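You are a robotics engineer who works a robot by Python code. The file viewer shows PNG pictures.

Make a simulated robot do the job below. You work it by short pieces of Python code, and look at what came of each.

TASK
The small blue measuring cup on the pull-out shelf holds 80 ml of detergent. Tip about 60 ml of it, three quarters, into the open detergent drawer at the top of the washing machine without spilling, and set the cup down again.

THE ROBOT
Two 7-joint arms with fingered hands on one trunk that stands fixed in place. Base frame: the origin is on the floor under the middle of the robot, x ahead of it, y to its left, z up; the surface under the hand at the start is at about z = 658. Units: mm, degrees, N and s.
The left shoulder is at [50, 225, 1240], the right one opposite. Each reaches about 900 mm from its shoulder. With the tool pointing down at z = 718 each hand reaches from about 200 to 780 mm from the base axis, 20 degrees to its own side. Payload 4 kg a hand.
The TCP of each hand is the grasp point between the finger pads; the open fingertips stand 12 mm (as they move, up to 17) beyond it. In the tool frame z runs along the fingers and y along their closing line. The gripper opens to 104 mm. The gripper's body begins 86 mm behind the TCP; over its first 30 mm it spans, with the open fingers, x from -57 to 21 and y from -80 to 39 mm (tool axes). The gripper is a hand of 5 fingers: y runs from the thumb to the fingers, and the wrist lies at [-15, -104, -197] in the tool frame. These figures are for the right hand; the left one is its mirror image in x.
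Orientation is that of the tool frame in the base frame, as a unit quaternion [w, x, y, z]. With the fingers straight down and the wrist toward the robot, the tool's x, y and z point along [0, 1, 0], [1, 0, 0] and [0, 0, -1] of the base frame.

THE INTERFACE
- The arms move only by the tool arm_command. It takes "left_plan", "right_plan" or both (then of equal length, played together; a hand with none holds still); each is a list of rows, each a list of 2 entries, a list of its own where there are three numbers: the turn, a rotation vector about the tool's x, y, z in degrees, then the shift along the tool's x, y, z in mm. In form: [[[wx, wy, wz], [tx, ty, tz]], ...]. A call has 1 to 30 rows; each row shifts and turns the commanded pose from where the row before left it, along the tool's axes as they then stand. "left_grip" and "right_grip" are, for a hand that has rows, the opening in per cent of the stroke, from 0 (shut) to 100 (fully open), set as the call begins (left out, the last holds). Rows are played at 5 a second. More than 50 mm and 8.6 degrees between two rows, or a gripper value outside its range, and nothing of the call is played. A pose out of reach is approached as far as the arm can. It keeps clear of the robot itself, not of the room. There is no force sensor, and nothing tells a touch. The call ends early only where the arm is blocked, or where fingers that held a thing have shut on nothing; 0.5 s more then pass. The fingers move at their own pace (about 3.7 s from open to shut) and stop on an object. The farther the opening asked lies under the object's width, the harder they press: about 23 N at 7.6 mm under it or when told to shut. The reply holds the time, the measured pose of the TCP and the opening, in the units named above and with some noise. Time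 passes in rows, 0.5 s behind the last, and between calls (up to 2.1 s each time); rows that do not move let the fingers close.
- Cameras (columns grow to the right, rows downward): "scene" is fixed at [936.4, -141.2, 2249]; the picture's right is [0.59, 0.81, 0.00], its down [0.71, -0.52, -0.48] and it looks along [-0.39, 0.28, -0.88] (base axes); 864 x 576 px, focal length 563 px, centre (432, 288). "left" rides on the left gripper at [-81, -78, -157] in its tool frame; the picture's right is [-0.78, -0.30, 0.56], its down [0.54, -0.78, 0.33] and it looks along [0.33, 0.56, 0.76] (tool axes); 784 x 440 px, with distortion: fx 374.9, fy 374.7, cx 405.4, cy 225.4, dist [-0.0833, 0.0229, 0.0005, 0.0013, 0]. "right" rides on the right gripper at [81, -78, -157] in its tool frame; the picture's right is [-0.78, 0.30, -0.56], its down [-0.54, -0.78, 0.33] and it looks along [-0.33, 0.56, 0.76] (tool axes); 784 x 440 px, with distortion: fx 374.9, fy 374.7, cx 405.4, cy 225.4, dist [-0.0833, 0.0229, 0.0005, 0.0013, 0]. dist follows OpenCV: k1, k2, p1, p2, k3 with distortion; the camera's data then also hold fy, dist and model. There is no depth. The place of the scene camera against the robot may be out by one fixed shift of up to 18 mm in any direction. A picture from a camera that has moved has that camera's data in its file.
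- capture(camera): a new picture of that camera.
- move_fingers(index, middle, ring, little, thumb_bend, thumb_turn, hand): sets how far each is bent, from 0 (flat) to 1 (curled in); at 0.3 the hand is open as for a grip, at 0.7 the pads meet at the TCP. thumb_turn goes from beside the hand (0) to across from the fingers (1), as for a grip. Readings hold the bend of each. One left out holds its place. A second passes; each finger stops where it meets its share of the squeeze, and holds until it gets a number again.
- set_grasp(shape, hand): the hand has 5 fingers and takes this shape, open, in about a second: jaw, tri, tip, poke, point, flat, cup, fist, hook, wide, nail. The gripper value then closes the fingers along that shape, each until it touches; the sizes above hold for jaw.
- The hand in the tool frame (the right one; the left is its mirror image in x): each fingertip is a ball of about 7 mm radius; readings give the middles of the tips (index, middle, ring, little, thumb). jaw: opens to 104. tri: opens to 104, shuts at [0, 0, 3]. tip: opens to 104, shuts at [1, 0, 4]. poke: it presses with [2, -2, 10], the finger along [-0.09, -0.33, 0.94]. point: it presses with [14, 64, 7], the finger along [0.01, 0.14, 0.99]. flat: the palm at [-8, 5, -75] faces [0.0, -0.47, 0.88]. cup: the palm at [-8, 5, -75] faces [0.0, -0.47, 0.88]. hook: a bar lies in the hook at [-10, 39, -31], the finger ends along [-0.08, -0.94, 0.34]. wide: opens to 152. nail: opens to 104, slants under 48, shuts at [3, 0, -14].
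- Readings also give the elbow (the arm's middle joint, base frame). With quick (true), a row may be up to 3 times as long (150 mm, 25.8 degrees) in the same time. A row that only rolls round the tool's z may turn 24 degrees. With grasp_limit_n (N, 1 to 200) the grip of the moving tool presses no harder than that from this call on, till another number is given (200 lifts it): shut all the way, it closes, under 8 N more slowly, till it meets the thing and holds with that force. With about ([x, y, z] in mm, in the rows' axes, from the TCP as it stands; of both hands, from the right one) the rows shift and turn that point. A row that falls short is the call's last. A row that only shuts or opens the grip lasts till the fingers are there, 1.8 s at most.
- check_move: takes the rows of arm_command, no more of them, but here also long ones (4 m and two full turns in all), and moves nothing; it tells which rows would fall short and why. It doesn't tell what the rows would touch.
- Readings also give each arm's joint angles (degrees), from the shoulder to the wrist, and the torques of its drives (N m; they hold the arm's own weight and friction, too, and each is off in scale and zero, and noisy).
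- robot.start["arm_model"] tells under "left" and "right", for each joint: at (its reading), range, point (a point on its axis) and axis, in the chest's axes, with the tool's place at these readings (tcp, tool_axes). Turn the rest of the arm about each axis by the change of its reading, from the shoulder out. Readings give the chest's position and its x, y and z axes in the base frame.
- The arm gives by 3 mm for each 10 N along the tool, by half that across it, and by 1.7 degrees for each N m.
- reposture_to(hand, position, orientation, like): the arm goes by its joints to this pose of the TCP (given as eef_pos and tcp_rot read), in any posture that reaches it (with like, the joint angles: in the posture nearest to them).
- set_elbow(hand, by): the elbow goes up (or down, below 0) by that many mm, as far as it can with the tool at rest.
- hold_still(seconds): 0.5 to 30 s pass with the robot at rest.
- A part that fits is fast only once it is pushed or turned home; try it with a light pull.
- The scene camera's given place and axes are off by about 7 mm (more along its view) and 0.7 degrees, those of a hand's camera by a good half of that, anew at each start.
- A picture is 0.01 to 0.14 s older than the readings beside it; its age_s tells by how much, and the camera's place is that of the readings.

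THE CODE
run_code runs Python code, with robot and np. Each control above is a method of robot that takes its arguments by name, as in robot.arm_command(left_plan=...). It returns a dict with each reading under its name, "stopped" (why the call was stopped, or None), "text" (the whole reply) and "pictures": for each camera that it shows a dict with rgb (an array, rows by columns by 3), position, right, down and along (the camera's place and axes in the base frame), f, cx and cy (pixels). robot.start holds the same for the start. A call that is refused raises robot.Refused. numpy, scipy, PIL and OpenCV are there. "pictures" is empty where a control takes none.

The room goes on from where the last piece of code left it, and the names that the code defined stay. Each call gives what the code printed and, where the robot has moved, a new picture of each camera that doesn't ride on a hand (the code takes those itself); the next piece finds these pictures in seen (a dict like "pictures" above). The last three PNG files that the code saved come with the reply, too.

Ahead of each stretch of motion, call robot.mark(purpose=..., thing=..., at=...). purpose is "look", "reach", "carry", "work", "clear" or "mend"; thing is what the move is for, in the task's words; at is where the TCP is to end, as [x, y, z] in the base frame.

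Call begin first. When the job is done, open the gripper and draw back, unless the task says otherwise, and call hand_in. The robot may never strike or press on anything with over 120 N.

Request:
begin()

```text
The code runs in /workdir/runs/start0.
time_s: 0.0
left_eef_pos: [423.5, 225.6, 1443.4]
left_tcp_rot: [0.001, 0.707, 0.708, 0.0]
left_gripper_width: 103.8
left_shape: jaw
left_bend: [0.3, 0.3, 0.3, 0.3, 0.3, 0.97]
left_fingertips: [[-5.7, 58.3, 3.4], [11.2, 59.1, 3.7], [27.7, 59.9, 0.5], [43.3, 56.8, -18.2], [-1.0, -58.6, 2.5]]
left_joint angles: [-10.9, 136.3, 57.5, 96.6, 118.8, -86.3, 43.5]
left_joint torques: [9.93, 5.09, 5.03, -4.77, -0.51, 0.4, 0.08]
left_elbow: [108.0, 456.5, 1497.3]
right_eef_pos: [539.3, -225.4, 1444.3]
right_tcp_rot: [0.0, 0.708, 0.706, 0.0]
right_gripper_width: 103.7
right_shape: jaw
right_bend: [0.3, 0.3, 0.3, 0.3, 0.3, 0.97]
right_fingertips: [[6.0, 57.7, 2.9], [-10.9, 59.0, 4.4], [-28.1, 59.3, 0.2], [-43.5, 56.4, -18.7], [0.4, -59.5, 2.4]]
right_joint angles: [140.6, 38.9, -97.3, 77.7, 100.1, -93.5, 38.5]
right_joint torques: [19.86, -3.9, 6.04, -2.08, -0.3, 0.46, 0.19]
right_elbow: [232.3, -428.1, 1456.8]
chest position: [0.3, 0.5, 1239.3]
chest axes: [[1.0, 0.0, 0.0], [0.0, 1.0, 0.0], [0.0, 0.0, 1.0]]
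at 0 s; pictures: scene
```

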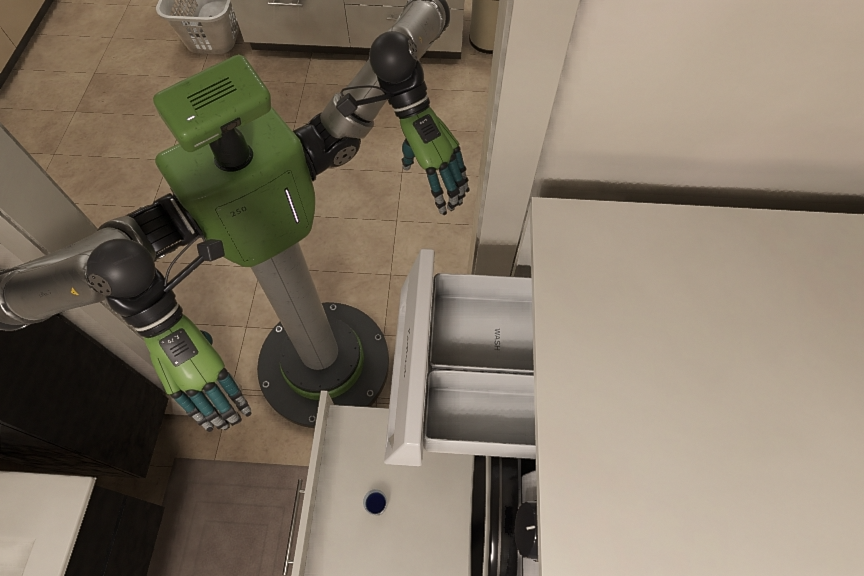

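```python
from PIL import Image
import cv2, json
print(robot.start.keys())
print(robot.start['arm_model'])
P0={}
for c in ['scene','left','right']:
    r=robot.capture(camera=c)
    p=r['pictures'][c]; P0[c]=p
    print(c,{k:v for k,v in p.items() if k!='rgb'})
    Image.fromarray(p['rgb']).resize((p['rgb'].shape[1]*2,p['rgb'].shape[0]*2),Image.LANCZOS).save(f'{c}0.png')
print(r['text'])
```

```text
dict_keys(['stopped', 'text', 'time_s', 'left_eef_pos', 'left_tcp_rot', 'left_gripper_width', 'left_shape', 'left_bend', 'left_fingertips', 'left_joint angles', 'left_joint torques', 'left_elbow', 'right_eef_pos', 'right_tcp_rot', 'right_gripper_width', 'right_shape', 'right_bend', 'right_fingertips', 'right_joint angles', 'right_joint torques', 'right_elbow', 'chest position', 'chest axes', 'pictures', 'arm_model'])
{'left': {'at': [-10.85, 136.35, 57.49, 96.65, 118.81, -86.3, 43.48], 'range': [[-66.0, 170.0], [-23.0, 147.0], [-147.0, 147.0], [2.0, 144.0], [-164.0, 164.0], [-115.0, 115.0], [-172.0, 172.0]], 'point': [[50.0, 155.0, 0.0], [50.0, 225.0, 0.0], [64.3, 297.5, 74.6], [110.4, 454.4, 258.1], [179.8, 394.3, 314.0], [318.4, 240.3, 400.4], [351.5, 240.4, 356.5]], 'axis': [[0.0, -1.0, 0.0], [0.9821, 0.0, -0.1883], [-0.1363, -0.6903, -0.7106], [0.7583, 0.3889, -0.5232], [-0.6175, 0.6859, -0.385], [-0.5487, -0.7263, -0.414], [-0.6023, -0.0001, 0.7983]], 'slides': [False, False, False, False, False, False, False], 'tcp': [423.0, 225.3, 203.2], 'tool_axes': [[-0.0009, 1.0, -0.0006], [1.0, 0.0009, 0.0006], [0.0006, -0.0006, -1.0]]}, 'right': {'at': [140.65, 38.92, -97.31, 77.69, 100.06, -93.54, 38.48], 'range': [[-66.0, 170.0], [-23.0, 147.0], [-147.0, 147.0], [2.0, 144.0], [-164.0, 164.0], [-115.0, 115.0], [-172.0, 172.0]], 'point': [[50.0, -155.0, 0.0], [50.0, -225.0, 0.0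], [101.8, -291.0, 63.2], [232.5, -429.5, 218.6], [302.1, -379.6, 283.5], [433.9, -240.5, 400.3], [467.0, -240.4, 356.4]], 'axis': [[0.0, -1.0, 0.0], [0.7732, 0.0, -0.6341], [0.4933, -0.6283, 0.6016], [-0.7163, 0.099, 0.6908], [0.5874, 0.62, 0.5202], [0.4961, -0.7837, 0.3738], [0.602, 0.0001, -0.7985]], 'slides': [False, False, False, False, False, False, False], 'tcp': [538.4, -225.4, 203.1], 'tool_axes': [[0.001, 1.0, 0.0009], [1.0, -0.001, 0.0002], [0.0002, 0.0009, -1.0]]}}
scene {'position': array([ 936.4, -141.2, 2249. ]), 'right': array([0.5875, 0.8092, 0.    ]), 'down': array([ 0.7101, -0.5156, -0.4795]), 'along': array([-0.388 ,  0.2817, -0.8775]), 'f': 562.6, 'cx': 432.0, 'cy': 288.0, 'age_s': 0.023}
left {'position': array([ 345. ,  143.8, 1600.1]), 'right': array([-0.295, -0.777, -0.556]), 'down': array([-0.7773,  0.5336, -0.3332]), 'along': array([ 0.5556,  0.3339, -0.7614]), 'f': 374.9, 'cx': 405.4, 'cy': 225.4, 'fy': 374.7, 'dist': array([-0.0833,  0.0229,  0.0005,  0.0013,  0.    ]), 'model': 'radial', 'age_s': 0.033}
right {'position': array([ 459.6, -143. , 1599.8]), 'right': array([ 0.2948, -0.7769,  0.5564]), 'down': array([-0.7778, -0.5333, -0.3327]), 'along': array([ 0.5552, -0.3347, -0.7614]), 'f': 374.9, 'cx': 405.4, 'cy': 225.4, 'fy': 374.7, 'dist': array([-0.0833,  0.0229,  0.0005,  0.0013,  0.    ]), 'model': 'radial', 'age_s': 0.033}
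taken
at 0 s; pictures: scene0.png, left0.png, right0.png
```

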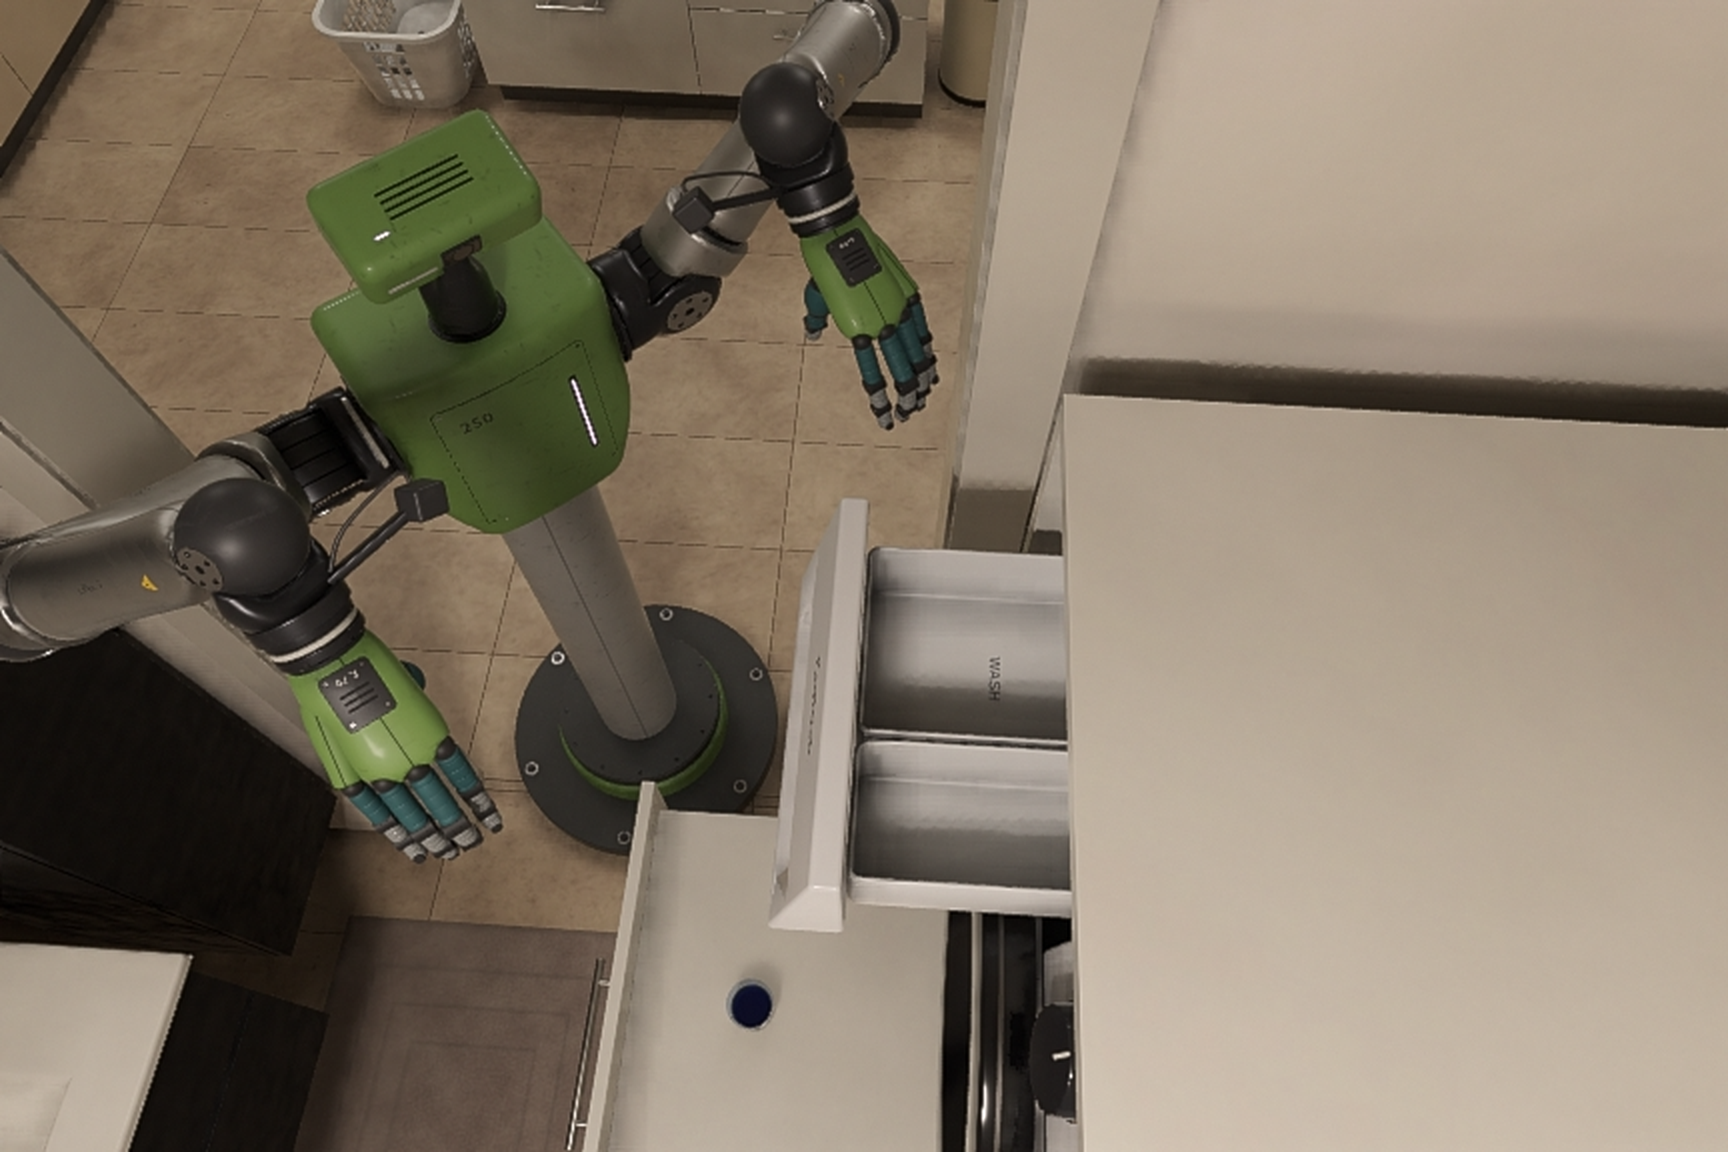

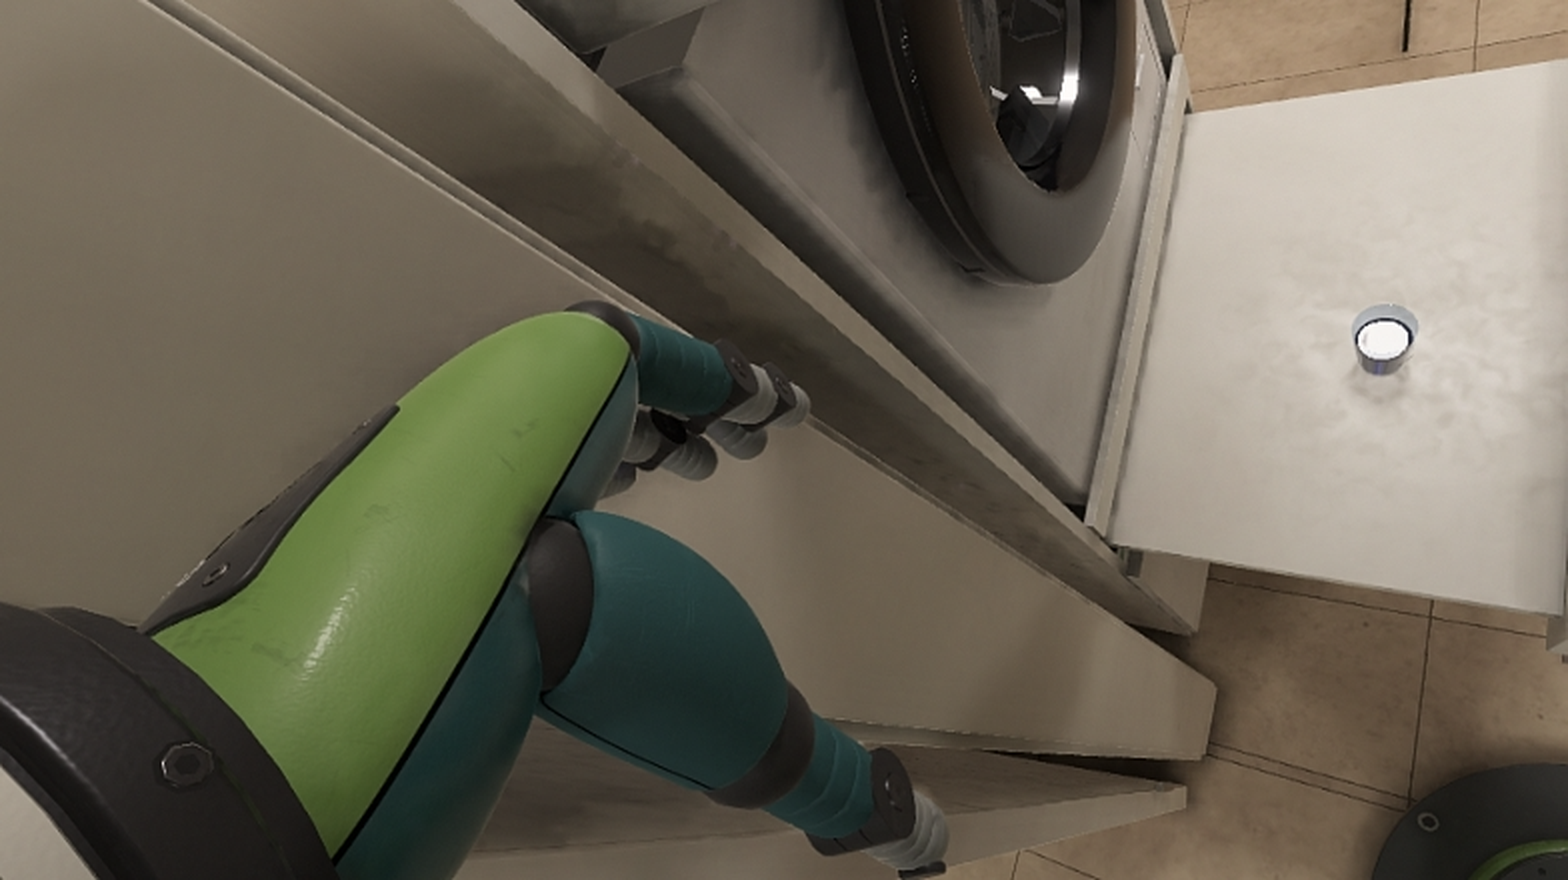

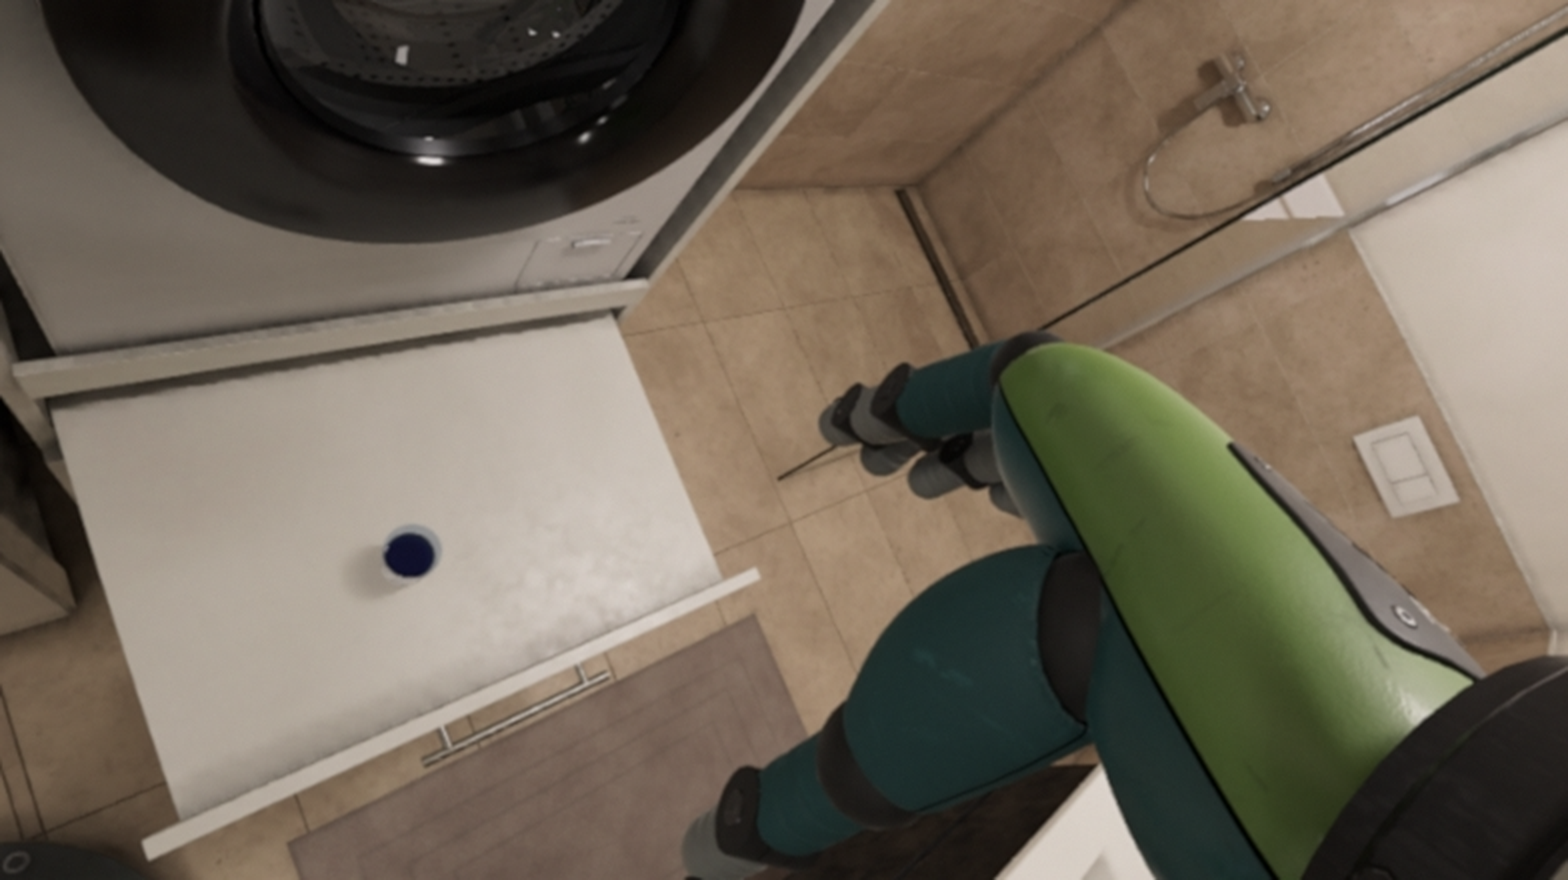

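```python
from scipy.spatial.transform import Rotation as Rot
from scipy.optimize import least_squares
np.set_printoptions(precision=2,suppress=True,linewidth=160)
def ray(p,u,v):
    fy=p.get('fy',p['f'])
    if p.get('dist') is not None:
        K=np.array([[p['f'],0,p['cx']],[0,fy,p['cy']],[0,0,1]])
        xy=cv2.undistortPointsIter(np.array([[[u,v]]],float),K,np.array(p['dist']),None,None,(3,100,1e-9))[0,0]
    else: xy=[(u-p['cx'])/p['f'],(v-p['cy'])/fy]
    d=xy[0]*np.array(p['right'])+xy[1]*np.array(p['down'])+np.array(p['along'])
    return np.array(p['position'],float),d/np.linalg.norm(d)
def proj(p,X):
    X=np.atleast_2d(X)-p['position']
    c=np.stack([X@p['right'],X@p['down'],X@p['along']],1)
    x=c[:,0]/c[:,2];y=c[:,1]/c[:,2]
    if p.get('dist') is not None:
        k1,k2,p1,p2,k3=p['dist'];r2=x*x+y*y;s=1+k1*r2+k2*r2*r2+k3*r2**3
        x,y=x*s+2*p1*x*y+p2*(r2+2*x*x),y*s+p1*(r2+2*y*y)+2*p2*x*y
    return np.stack([p['cx']+p['f']*x,p['cy']+p.get('fy',p['f'])*y],1)
def onz(p,u,v,z):
    o,d=ray(p,u,v);return o+d*(z-o[2])/d[2]
def tri(obs):
    A=np.zeros((3,3));b=np.zeros(3);rs=[]
    for p,u,v in obs:
        o,d=ray(p,u,v);M=np.eye(3)-np.outer(d,d);A+=M;b+=M@o;rs.append((o,M))
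    X=np.linalg.solve(A,b)
    return X,[round(float(np.linalg.norm(M@(X-o))),1) for o,M in rs]
def crop(p,box,s,name=None,grid=10,gamma=1.0):
    rgb=p['rgb'] if isinstance(p,dict) else p
    x0,y0,x1,y1=box
    a=rgb[y0:y1,x0:x1]
    if gamma!=1: a=(255*(a/255.)**gamma).astype(np.uint8)
    im=cv2.resize(a,None,fx=s,fy=s,interpolation=cv2.INTER_CUBIC)
    if grid:
        for x in range((x0+grid-1)//grid*grid,x1,grid):
            X=int((x-x0+.5)*s);cv2.line(im,(X,0),(X,8),(255,0,0),1);cv2.putText(im,str(x),(X-12,20),0,0.35,(255,0,0),1)
        for y in range((y0+grid-1)//grid*grid,y1,grid):
            Y=int((y-y0+.5)*s);cv2.line(im,(0,Y),(8,Y),(255,0,0),1);cv2.putText(im,str(y),(10,Y+4),0,0.35,(255,0,0),1)
    if name: Image.fromarray(im).save(name)
    return im
a=crop(P0['scene'],(350,478,400,528),12)
b=crop(P0['left'],(667,145,717,195),12)
c=crop(P0['right'],(180,252,230,302),12)
Image.fromarray(np.hstack([a,b,c])).save('cups.png')
crop(P0['scene'],(370,230,560,480),5,'drawer.png',grid=20)
crop(P0['left'],(200,0,450,140),6,'ldrawer.png',grid=20,gamma=0.6)
print(tri([(P0['scene'],375,502.5),(P0['left'],691.5,169.5),(P0['right'],204,277)]))
```

```text
(array([ 681.16, -133.48,  726.48]), [3.5, 2.3, 5.2])
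at 0 s; pictures: cups.png, drawer.png, ldrawer.png
```

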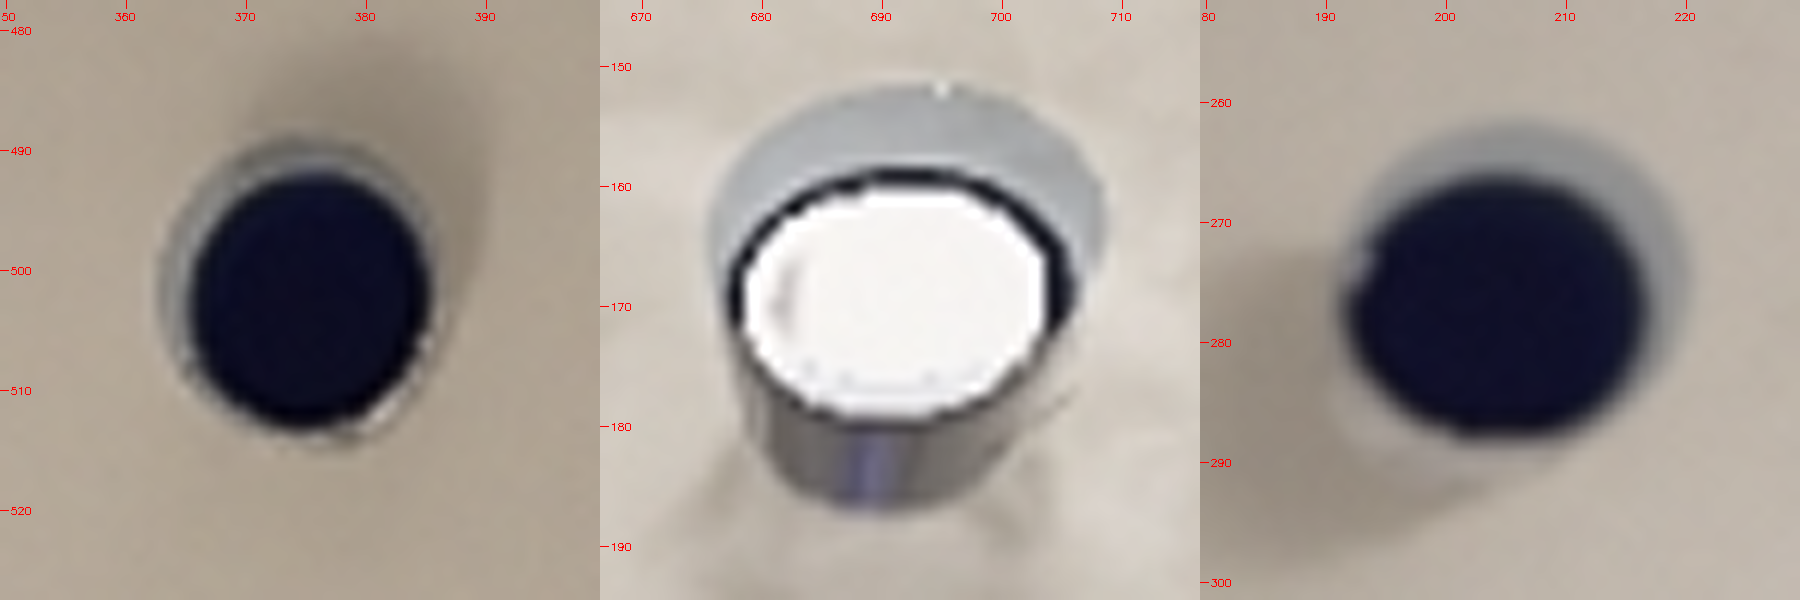

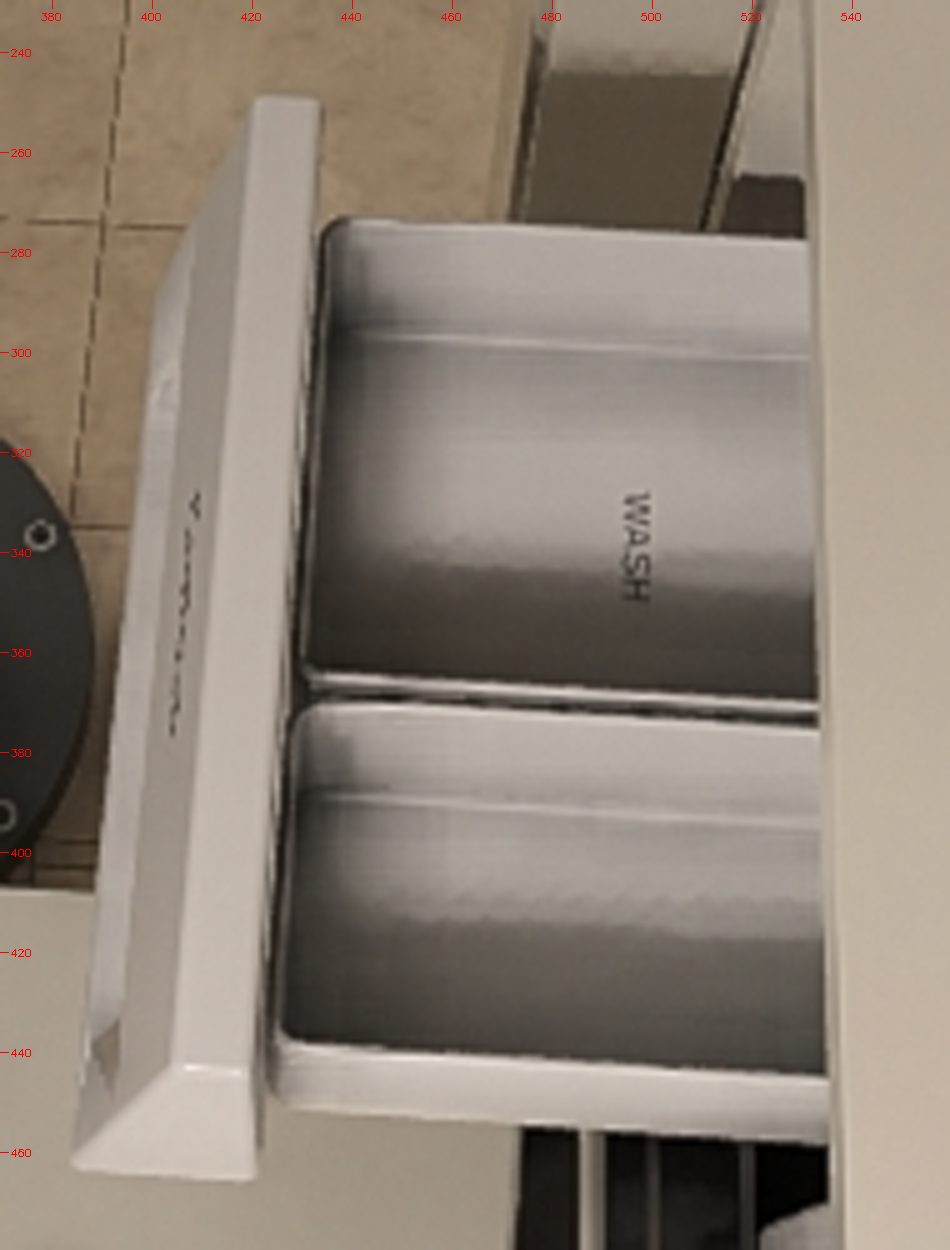

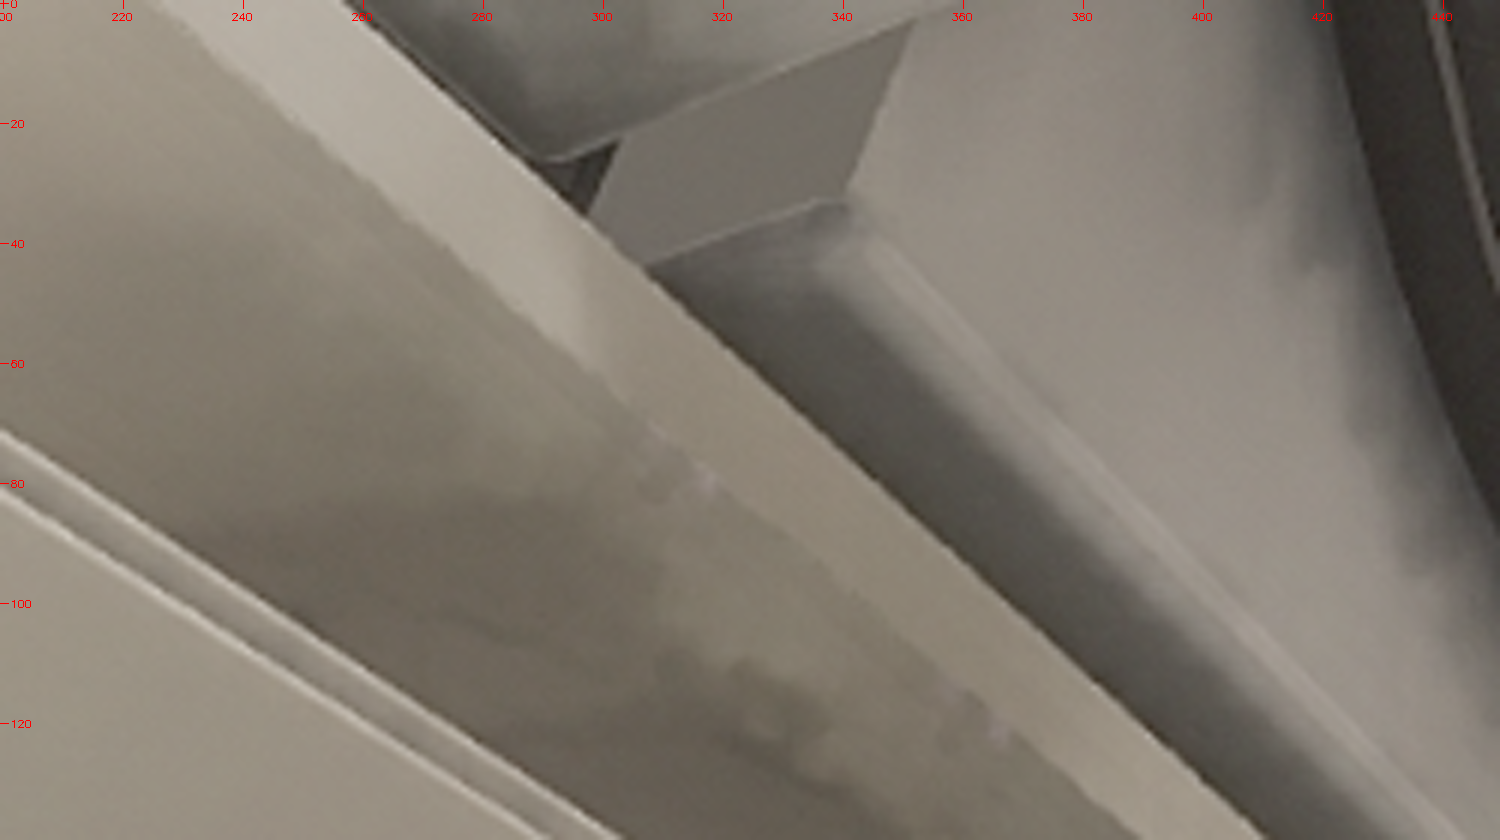

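```python
S,L,Rr=P0['scene'],P0['left'],P0['right']
a=crop(S,(300,380,360,440),8)
b=crop(L,(724,280,784,340),8)
c=crop(Rr,(55,380,115,440),8)
d=crop(L,(530,235,590,295),8)
e=crop(Rr,(0,165,60,225),8)
f=crop(L,(560,10,620,70),8)
g=crop(Rr,(280,120,340,180),8)
h=crop(S,(505,175,565,235),8)
Image.fromarray(np.vstack([np.hstack([a,b,c,h]),np.hstack([d,e,f,g])])).save('corners.png')
crop(S,(440,420,600,576),7,'knob.png',grid=20,gamma=0.6)
```

```text
at 0 s; pictures: corners.png, knob.png
```

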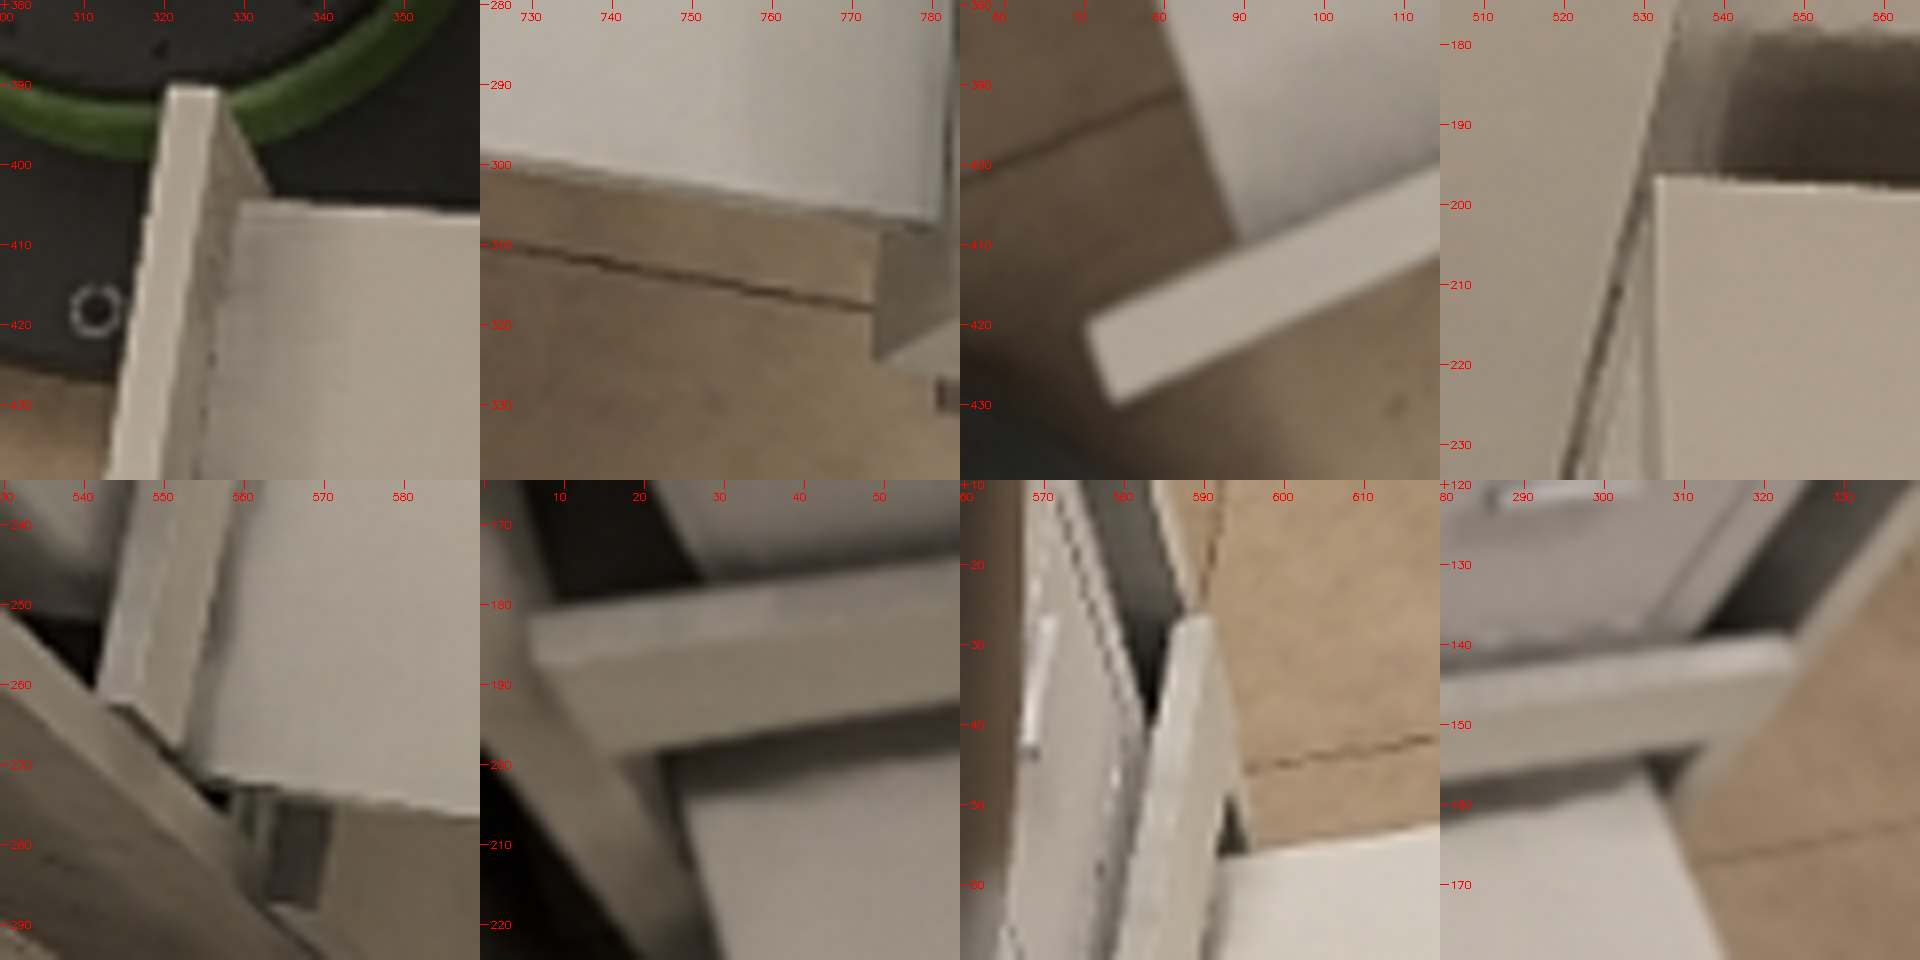

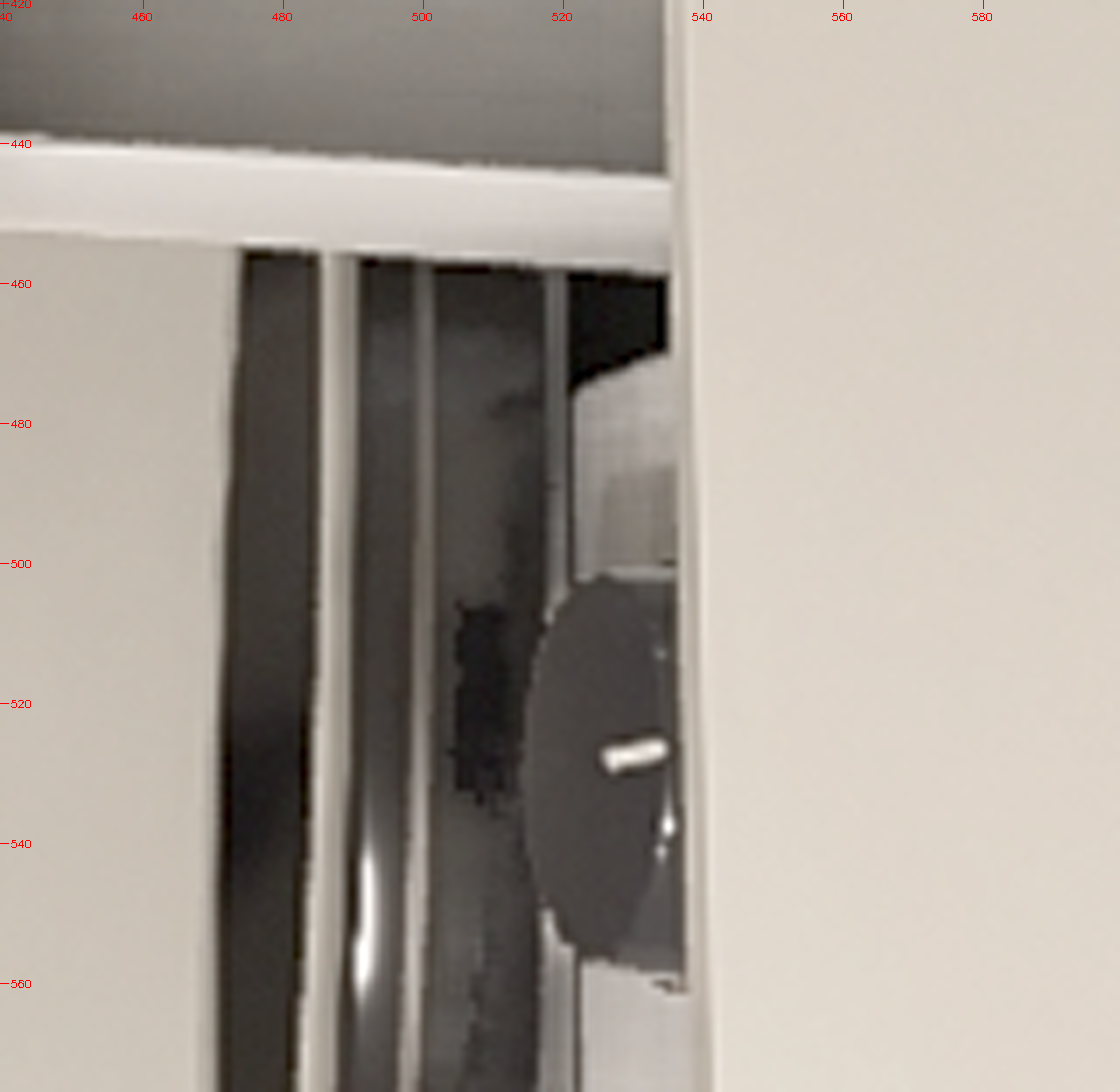

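```python
print('panel top inner-left',tri([(S,326.7,390.5),(Rr,70.3,419.7)]))
print('panel top outer-left',tri([(S,320.5,390.2),(Rr,73.7,430.3)]))
print('shelf front-left',tri([(S,329.5,404.5),(L,780.5,306.5)]))
print('rail top front-left',tri([(L,546,262.3),(Rr,6.5,187.5)]))
print('rail top front-right',tri([(L,590.5,26.5),(Rr,324.3,142.5)]))
print('rail bottom front-left',tri([(L,552,268.5),(Rr,17,199.5)]))
for z in (658,680,690):
    print(z,'R',[onz(Rr,*q,z)[:2] for q in [(25,204),(89.5,410),(360,291),(305,157)]])
    print(z,'L',[onz(L,*q,z)[:2] for q in [(556,271),(780.5,306.5),(592,56.5),(783,30)]])
    print(z,'S',[onz(S,*q,z)[:2] for q in [(329.5,404.5),(388,408),(306,575)]])
for z in (1500,1550,1600,1650):
    print(z,'top',[onz(S,*q,z)[:2] for q in [(531.3,196.3),(542.3,575),(863,213)]])
```

```text
panel top inner-left (array([369.25, -81.51, 766.26]), [3.9, 3.9])
panel top outer-left (array([357.16, -94.68, 762.34]), [3.9, 3.9])
shelf front-left (array([382.66, -95.15, 689.8 ]), [2.7, 2.7])
rail top front-left (array([635.34, 217.08, 803.86]), [0.1, 0.1])
rail top front-right (array([1113.84, -188.15,  804.29]), [0.4, 0.4])
rail bottom front-left (array([638.24, 218.39, 743.26]), [0.6, 0.6])
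658 R [array([656.11, 239.1 ]), array([380.63, -86.61]), array([ 865.65, -497.34]), array([1144.81, -172.02])]
658 L [array([656.22, 220.33]), array([ 385.57, -101.12]), array([1154.8 , -188.99]), array([ 884.53, -502.7 ])]
658 S [array([369.59, -96.4 ]), array([477.69,  34.89]), array([ 713.32, -371.68])]
680 R [array([651.51, 230.17]), array([382.48, -87.93]), array([ 856.16, -489.06]), array([1128.8 , -171.34])]
680 L [array([648.95, 218.54]), array([384.62, -95.4 ]), array([1135.89, -181.22]), array([ 871.93, -487.6 ])]
680 S [array([377.43, -97.02]), array([484.03,  32.45]), array([ 716.41, -368.49])]
690 R [array([649.43, 226.11]), array([383.31, -88.53]), array([ 851.85, -485.3 ]), array([1121.53, -171.03])]
690 L [array([645.65, 217.73]), array([384.19, -92.8 ]), array([1127.29, -177.68]), array([ 866.2 , -480.74])]
690 S [array([380.99, -97.3 ]), array([486.91,  31.35]), array([ 717.81, -367.04])]
1500 top [array([561.55, 335.33]), array([996.09, -22.84]), array([906.4 , 752.13])]
1550 top [array([586.57, 303.52]), array([992.11, -30.74]), array([908.4 , 692.49])]
1600 top [array([611.6 , 271.71]), array([988.12, -38.64]), array([910.4 , 632.86])]
1650 top [array([636.62, 239.9 ]), array([984.14, -46.54]), array([912.41, 573.22])]
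at 0 s; pictures: none, as the robot has not moved
```

```python
ang=np.radians(-40.2)
U=np.array([np.cos(ang),np.sin(ang),0]);N=np.array([-np.sin(ang),np.cos(ang),0]);Z=np.array([0,0,1.])
def cab(X): X=np.asarray(X);return np.stack([X@U,X@N,X@Z],-1)
def uncab(c): return c[0]*U+c[1]*N+c[2]*Z
pts={'wash FL':(435,273),'wash BL':(530,277),'wash FR':(430,365),'wash BR':(532,370),'small FR':(425,438),'small BR':(534,445),'panel TL in':(433.5,249),'panel TL out':(420.5,248.7),'panel TR in':(420,443.5),'panel TR out':(404,443)}
for z in (1540,1570,1600):
    print(z,{k:cab(onz(S,*v,z))[:2].round().tolist() for k,v in pts.items()})
# left camera: tub bottom edge & opening corner on planes u=const
def onplane(p,u,v,nrm,c):
    o,d=ray(p,u,v);return o+d*(c-o@nrm)/(d@nrm)
for uu in (350,365,380,395):
    print(uu,[cab(onplane(L,*q,U,uu)).round().tolist() for q in [(291,26),(358,0),(341,33),(307,44),(543,250)]])
AM=robot.start['arm_model']['right'];CH=np.array([0,0,1240.])
def fk(q,full=False):
    R=np.eye(3);t=np.zeros(3);pts=[];axs=[]
    for i in range(7):
        p=np.array(AM['point'][i]);a=np.array(AM['axis'][i]);a=a/np.linalg.norm(a)
        pts.append(R@p+t+CH);axs.append(R@a)
        Ri=Rot.from_rotvec(a*np.radians(q[i]-AM['at'][i])).as_matrix()
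        t=t+R@(p-Ri@p);R=R@Ri
    P=R@np.array(AM['tcp'])+t+CH;RR=R@np.array(AM['tool_axes']).T
    return (P,RR,np.array(pts),np.array(axs)) if full else (P,RR)
P_,R_,pp,ax=fk(AM['at'],True)
print(pp, np.linalg.norm(pp[3]-pp[1]),np.linalg.norm(pp[5]-pp[3]))
def q2R(q): return Rot.from_quat([q[1],q[2],q[3],q[0]]).as_matrix()
st=robot.start
for h in ('left','right'):
    T=np.array(st[h+'_fingertips'])@q2R(st[h+'_tcp_rot']).T+st[h+'_eef_pos']
    print(h,proj(S,T).round(1).tolist(),proj(P0[h],T).round(1).tolist())
def overlay(p,box,s,curves=[],dots=[],gamma=1.0,grid=20):
    im=crop(p,box,s,None,grid,gamma).copy()
    for i,c in enumerate(curves):
        uv=(proj(p,c)-box[:2]+.5)*s
        cv2.polylines(im,[np.round(uv*8).astype(np.int32)],False,[(255,0,0),(0,255,0),(255,255,0),(0,255,255),(255,0,255)][i%5],1,cv2.LINE_AA,3)
    for X,r in dots:
        uv=(proj(p,X)[0]-box[:2]+.5)*s
        cv2.circle(im,tuple(np.round(uv).astype(int).tolist()),int(round(s*r*p['f']/((X-p['position'])@p['along']))),(255,0,0),1,cv2.LINE_AA)
    return im
ims=[]
for h,box,cam in (('left',(395,150,475,230),S),('right',(185,365,265,445),S),('right',(390,170,470,250),Rr)):
    T=np.array(st[h+'_fingertips'])@q2R(st[h+'_tcp_rot']).T+st[h+'_eef_pos']
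    ims.append(overlay(cam,box,8,dots=[(t,7) for t in T],gamma=.7))
Image.fromarray(np.hstack(ims)).save('tips.png')
```

```text
1540 {'wash FL': [395.0, 471.0], 'wash BL': [391.0, 609.0], 'wash FR': [537.0, 474.0], 'wash BR': [534.0, 610.0], 'small FR': [634.0, 475.0], 'small BR': [633.0, 611.0], 'panel TL in': [354.0, 465.0], 'panel TL out': [355.0, 446.0], 'panel TR in': [642.0, 469.0], 'panel TR out': [642.0, 449.0]}
1570 {'wash FL': [412.0, 472.0], 'wash BL': [409.0, 604.0], 'wash FR': [549.0, 475.0], 'wash BR': [546.0, 605.0], 'small FR': [642.0, 476.0], 'small BR': [640.0, 606.0], 'panel TL in': [373.0, 467.0], 'panel TL out': [374.0, 448.0], 'panel TR in': [649.0, 471.0], 'panel TR out': [649.0, 451.0]}
1600 {'wash FL': [430.0, 473.0], 'wash BL': [427.0, 599.0], 'wash FR': [560.0, 476.0], 'wash BR': [557.0, 600.0], 'small FR': [649.0, 477.0], 'small BR': [648.0, 602.0], 'panel TL in': [392.0, 468.0], 'panel TL out': [393.0, 450.0], 'panel TR in': [656.0, 472.0], 'panel TR out': [656.0, 453.0]}
350 [[350.0, 589.0, 1487.0], [350.0, 516.0, 1486.0], [350.0, 552.0, 1466.0], [350.0, 593.0, 1467.0], [350.0, 561.0, 888.0]]
365 [[365.0, 611.0, 1477.0], [365.0, 532.0, 1476.0], [365.0, 571.0, 1455.0], [365.0, 615.0, 1456.0], [365.0, 580.0, 828.0]]
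380 [[380.0, 632.0, 1468.0], [380.0, 547.0, 1467.0], [380.0, 589.0, 1444.0], [380.0, 636.0, 1445.0], [380.0, 599.0, 768.0]]
395 [[395.0, 654.0, 1458.0], [395.0, 563.0, 1457.0], [395.0, 607.0, 1433.0], [395.0, 658.0, 1434.0], [395.0, 618.0, 709.0]]
[[  50.  -155.  1240. ]
 [  50.  -225.  1240. ]
 [ 101.8 -291.  1303.2]
 [ 232.5 -429.5 1458.6]
 [ 302.1 -379.6 1523.5]
 [ 433.9 -240.5 1640.3]
 [ 467.  -240.4 1596.4]] 350.588733418517 330.6022534708437
left [[446.3, 219.0], [454.3, 214.8], [462.1, 209.5], [468.6, 197.7], [410.3, 175.4]] [[387.6, 204.6], [366.6, 219.1], [343.5, 230.7], [304.7, 238.6], [451.6, 411.4]]
right [[251.3, 416.3], [241.5, 424.1], [229.8, 430.5], [214.6, 431.7], [212.7, 357.1]] [[425.4, 202.9], [445.4, 217.6], [470.2, 229.9], [509.5, 237.1], [363.2, 411.4]]
at 0 s; pictures: tips.png
```

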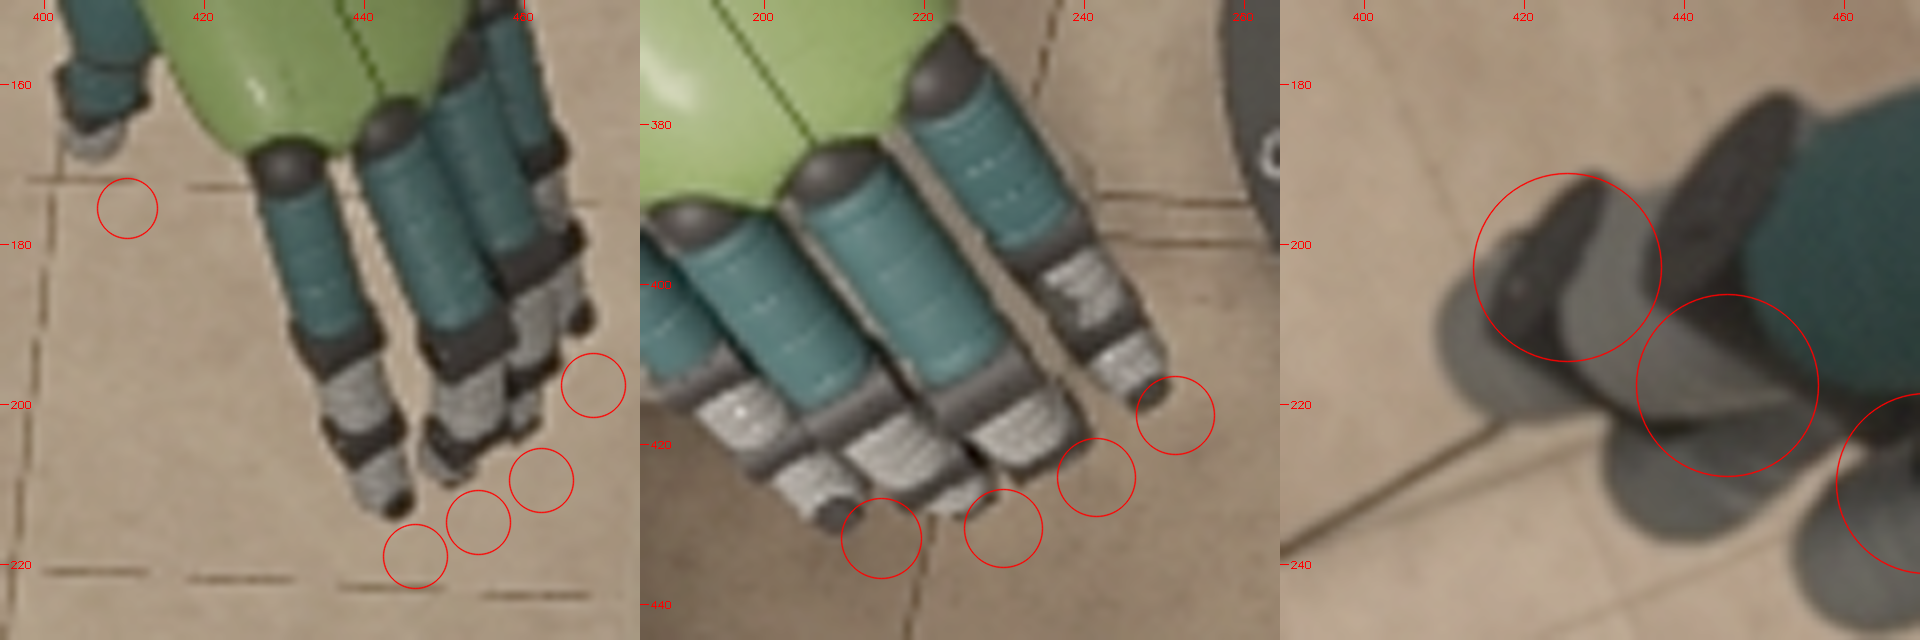

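```python
def avgcap(c,n=6):
    rs=[robot.capture(camera=c) for _ in range(n)]
    ps=[r['pictures'][c] for r in rs]
    p=dict(ps[0]);p['rgb']=np.mean([q['rgb'].astype(float) for q in ps],0).round().astype(np.uint8)
    for k in ('position','right','down','along'): p[k]=np.mean([q[k] for q in ps],0)
    p['sd']=np.std([q['position'] for q in ps],0)
    return p,rs
Rr,rs=avgcap('right');L,_=avgcap('left');S,_=avgcap('scene')
print(rs[0].keys(),Rr['sd'],Rr['position'],rs[-1].get('time_s'))
ims=[crop(Rr,(400,180,520,270),7,gamma=.7),crop(Rr,(320,350,440,440),7,gamma=.7)]
ims2=[crop(L,(295,170,415,260),7,gamma=.7),crop(L,(390,350,510,440),7,gamma=.7)]
Image.fromarray(np.vstack([np.hstack(ims),np.hstack(ims2)])).save('tips.png')
a=crop(S,(250,290,400,440),6,gamma=.7);b=crop(L,(684,340,784,440),9,gamma=.7)
Image.fromarray(np.hstack([a,b])).save('base.png')
crop(Rr,(0,340,100,440),9,'rb.png',gamma=.7);
```

```text
dict_keys(['stopped', 'text', 'taken', 'pictures']) [0. 0. 0.] [ 459.6 -143.  1599.8] None
at 0 s; pictures: tips.png, base.png, rb.png
```

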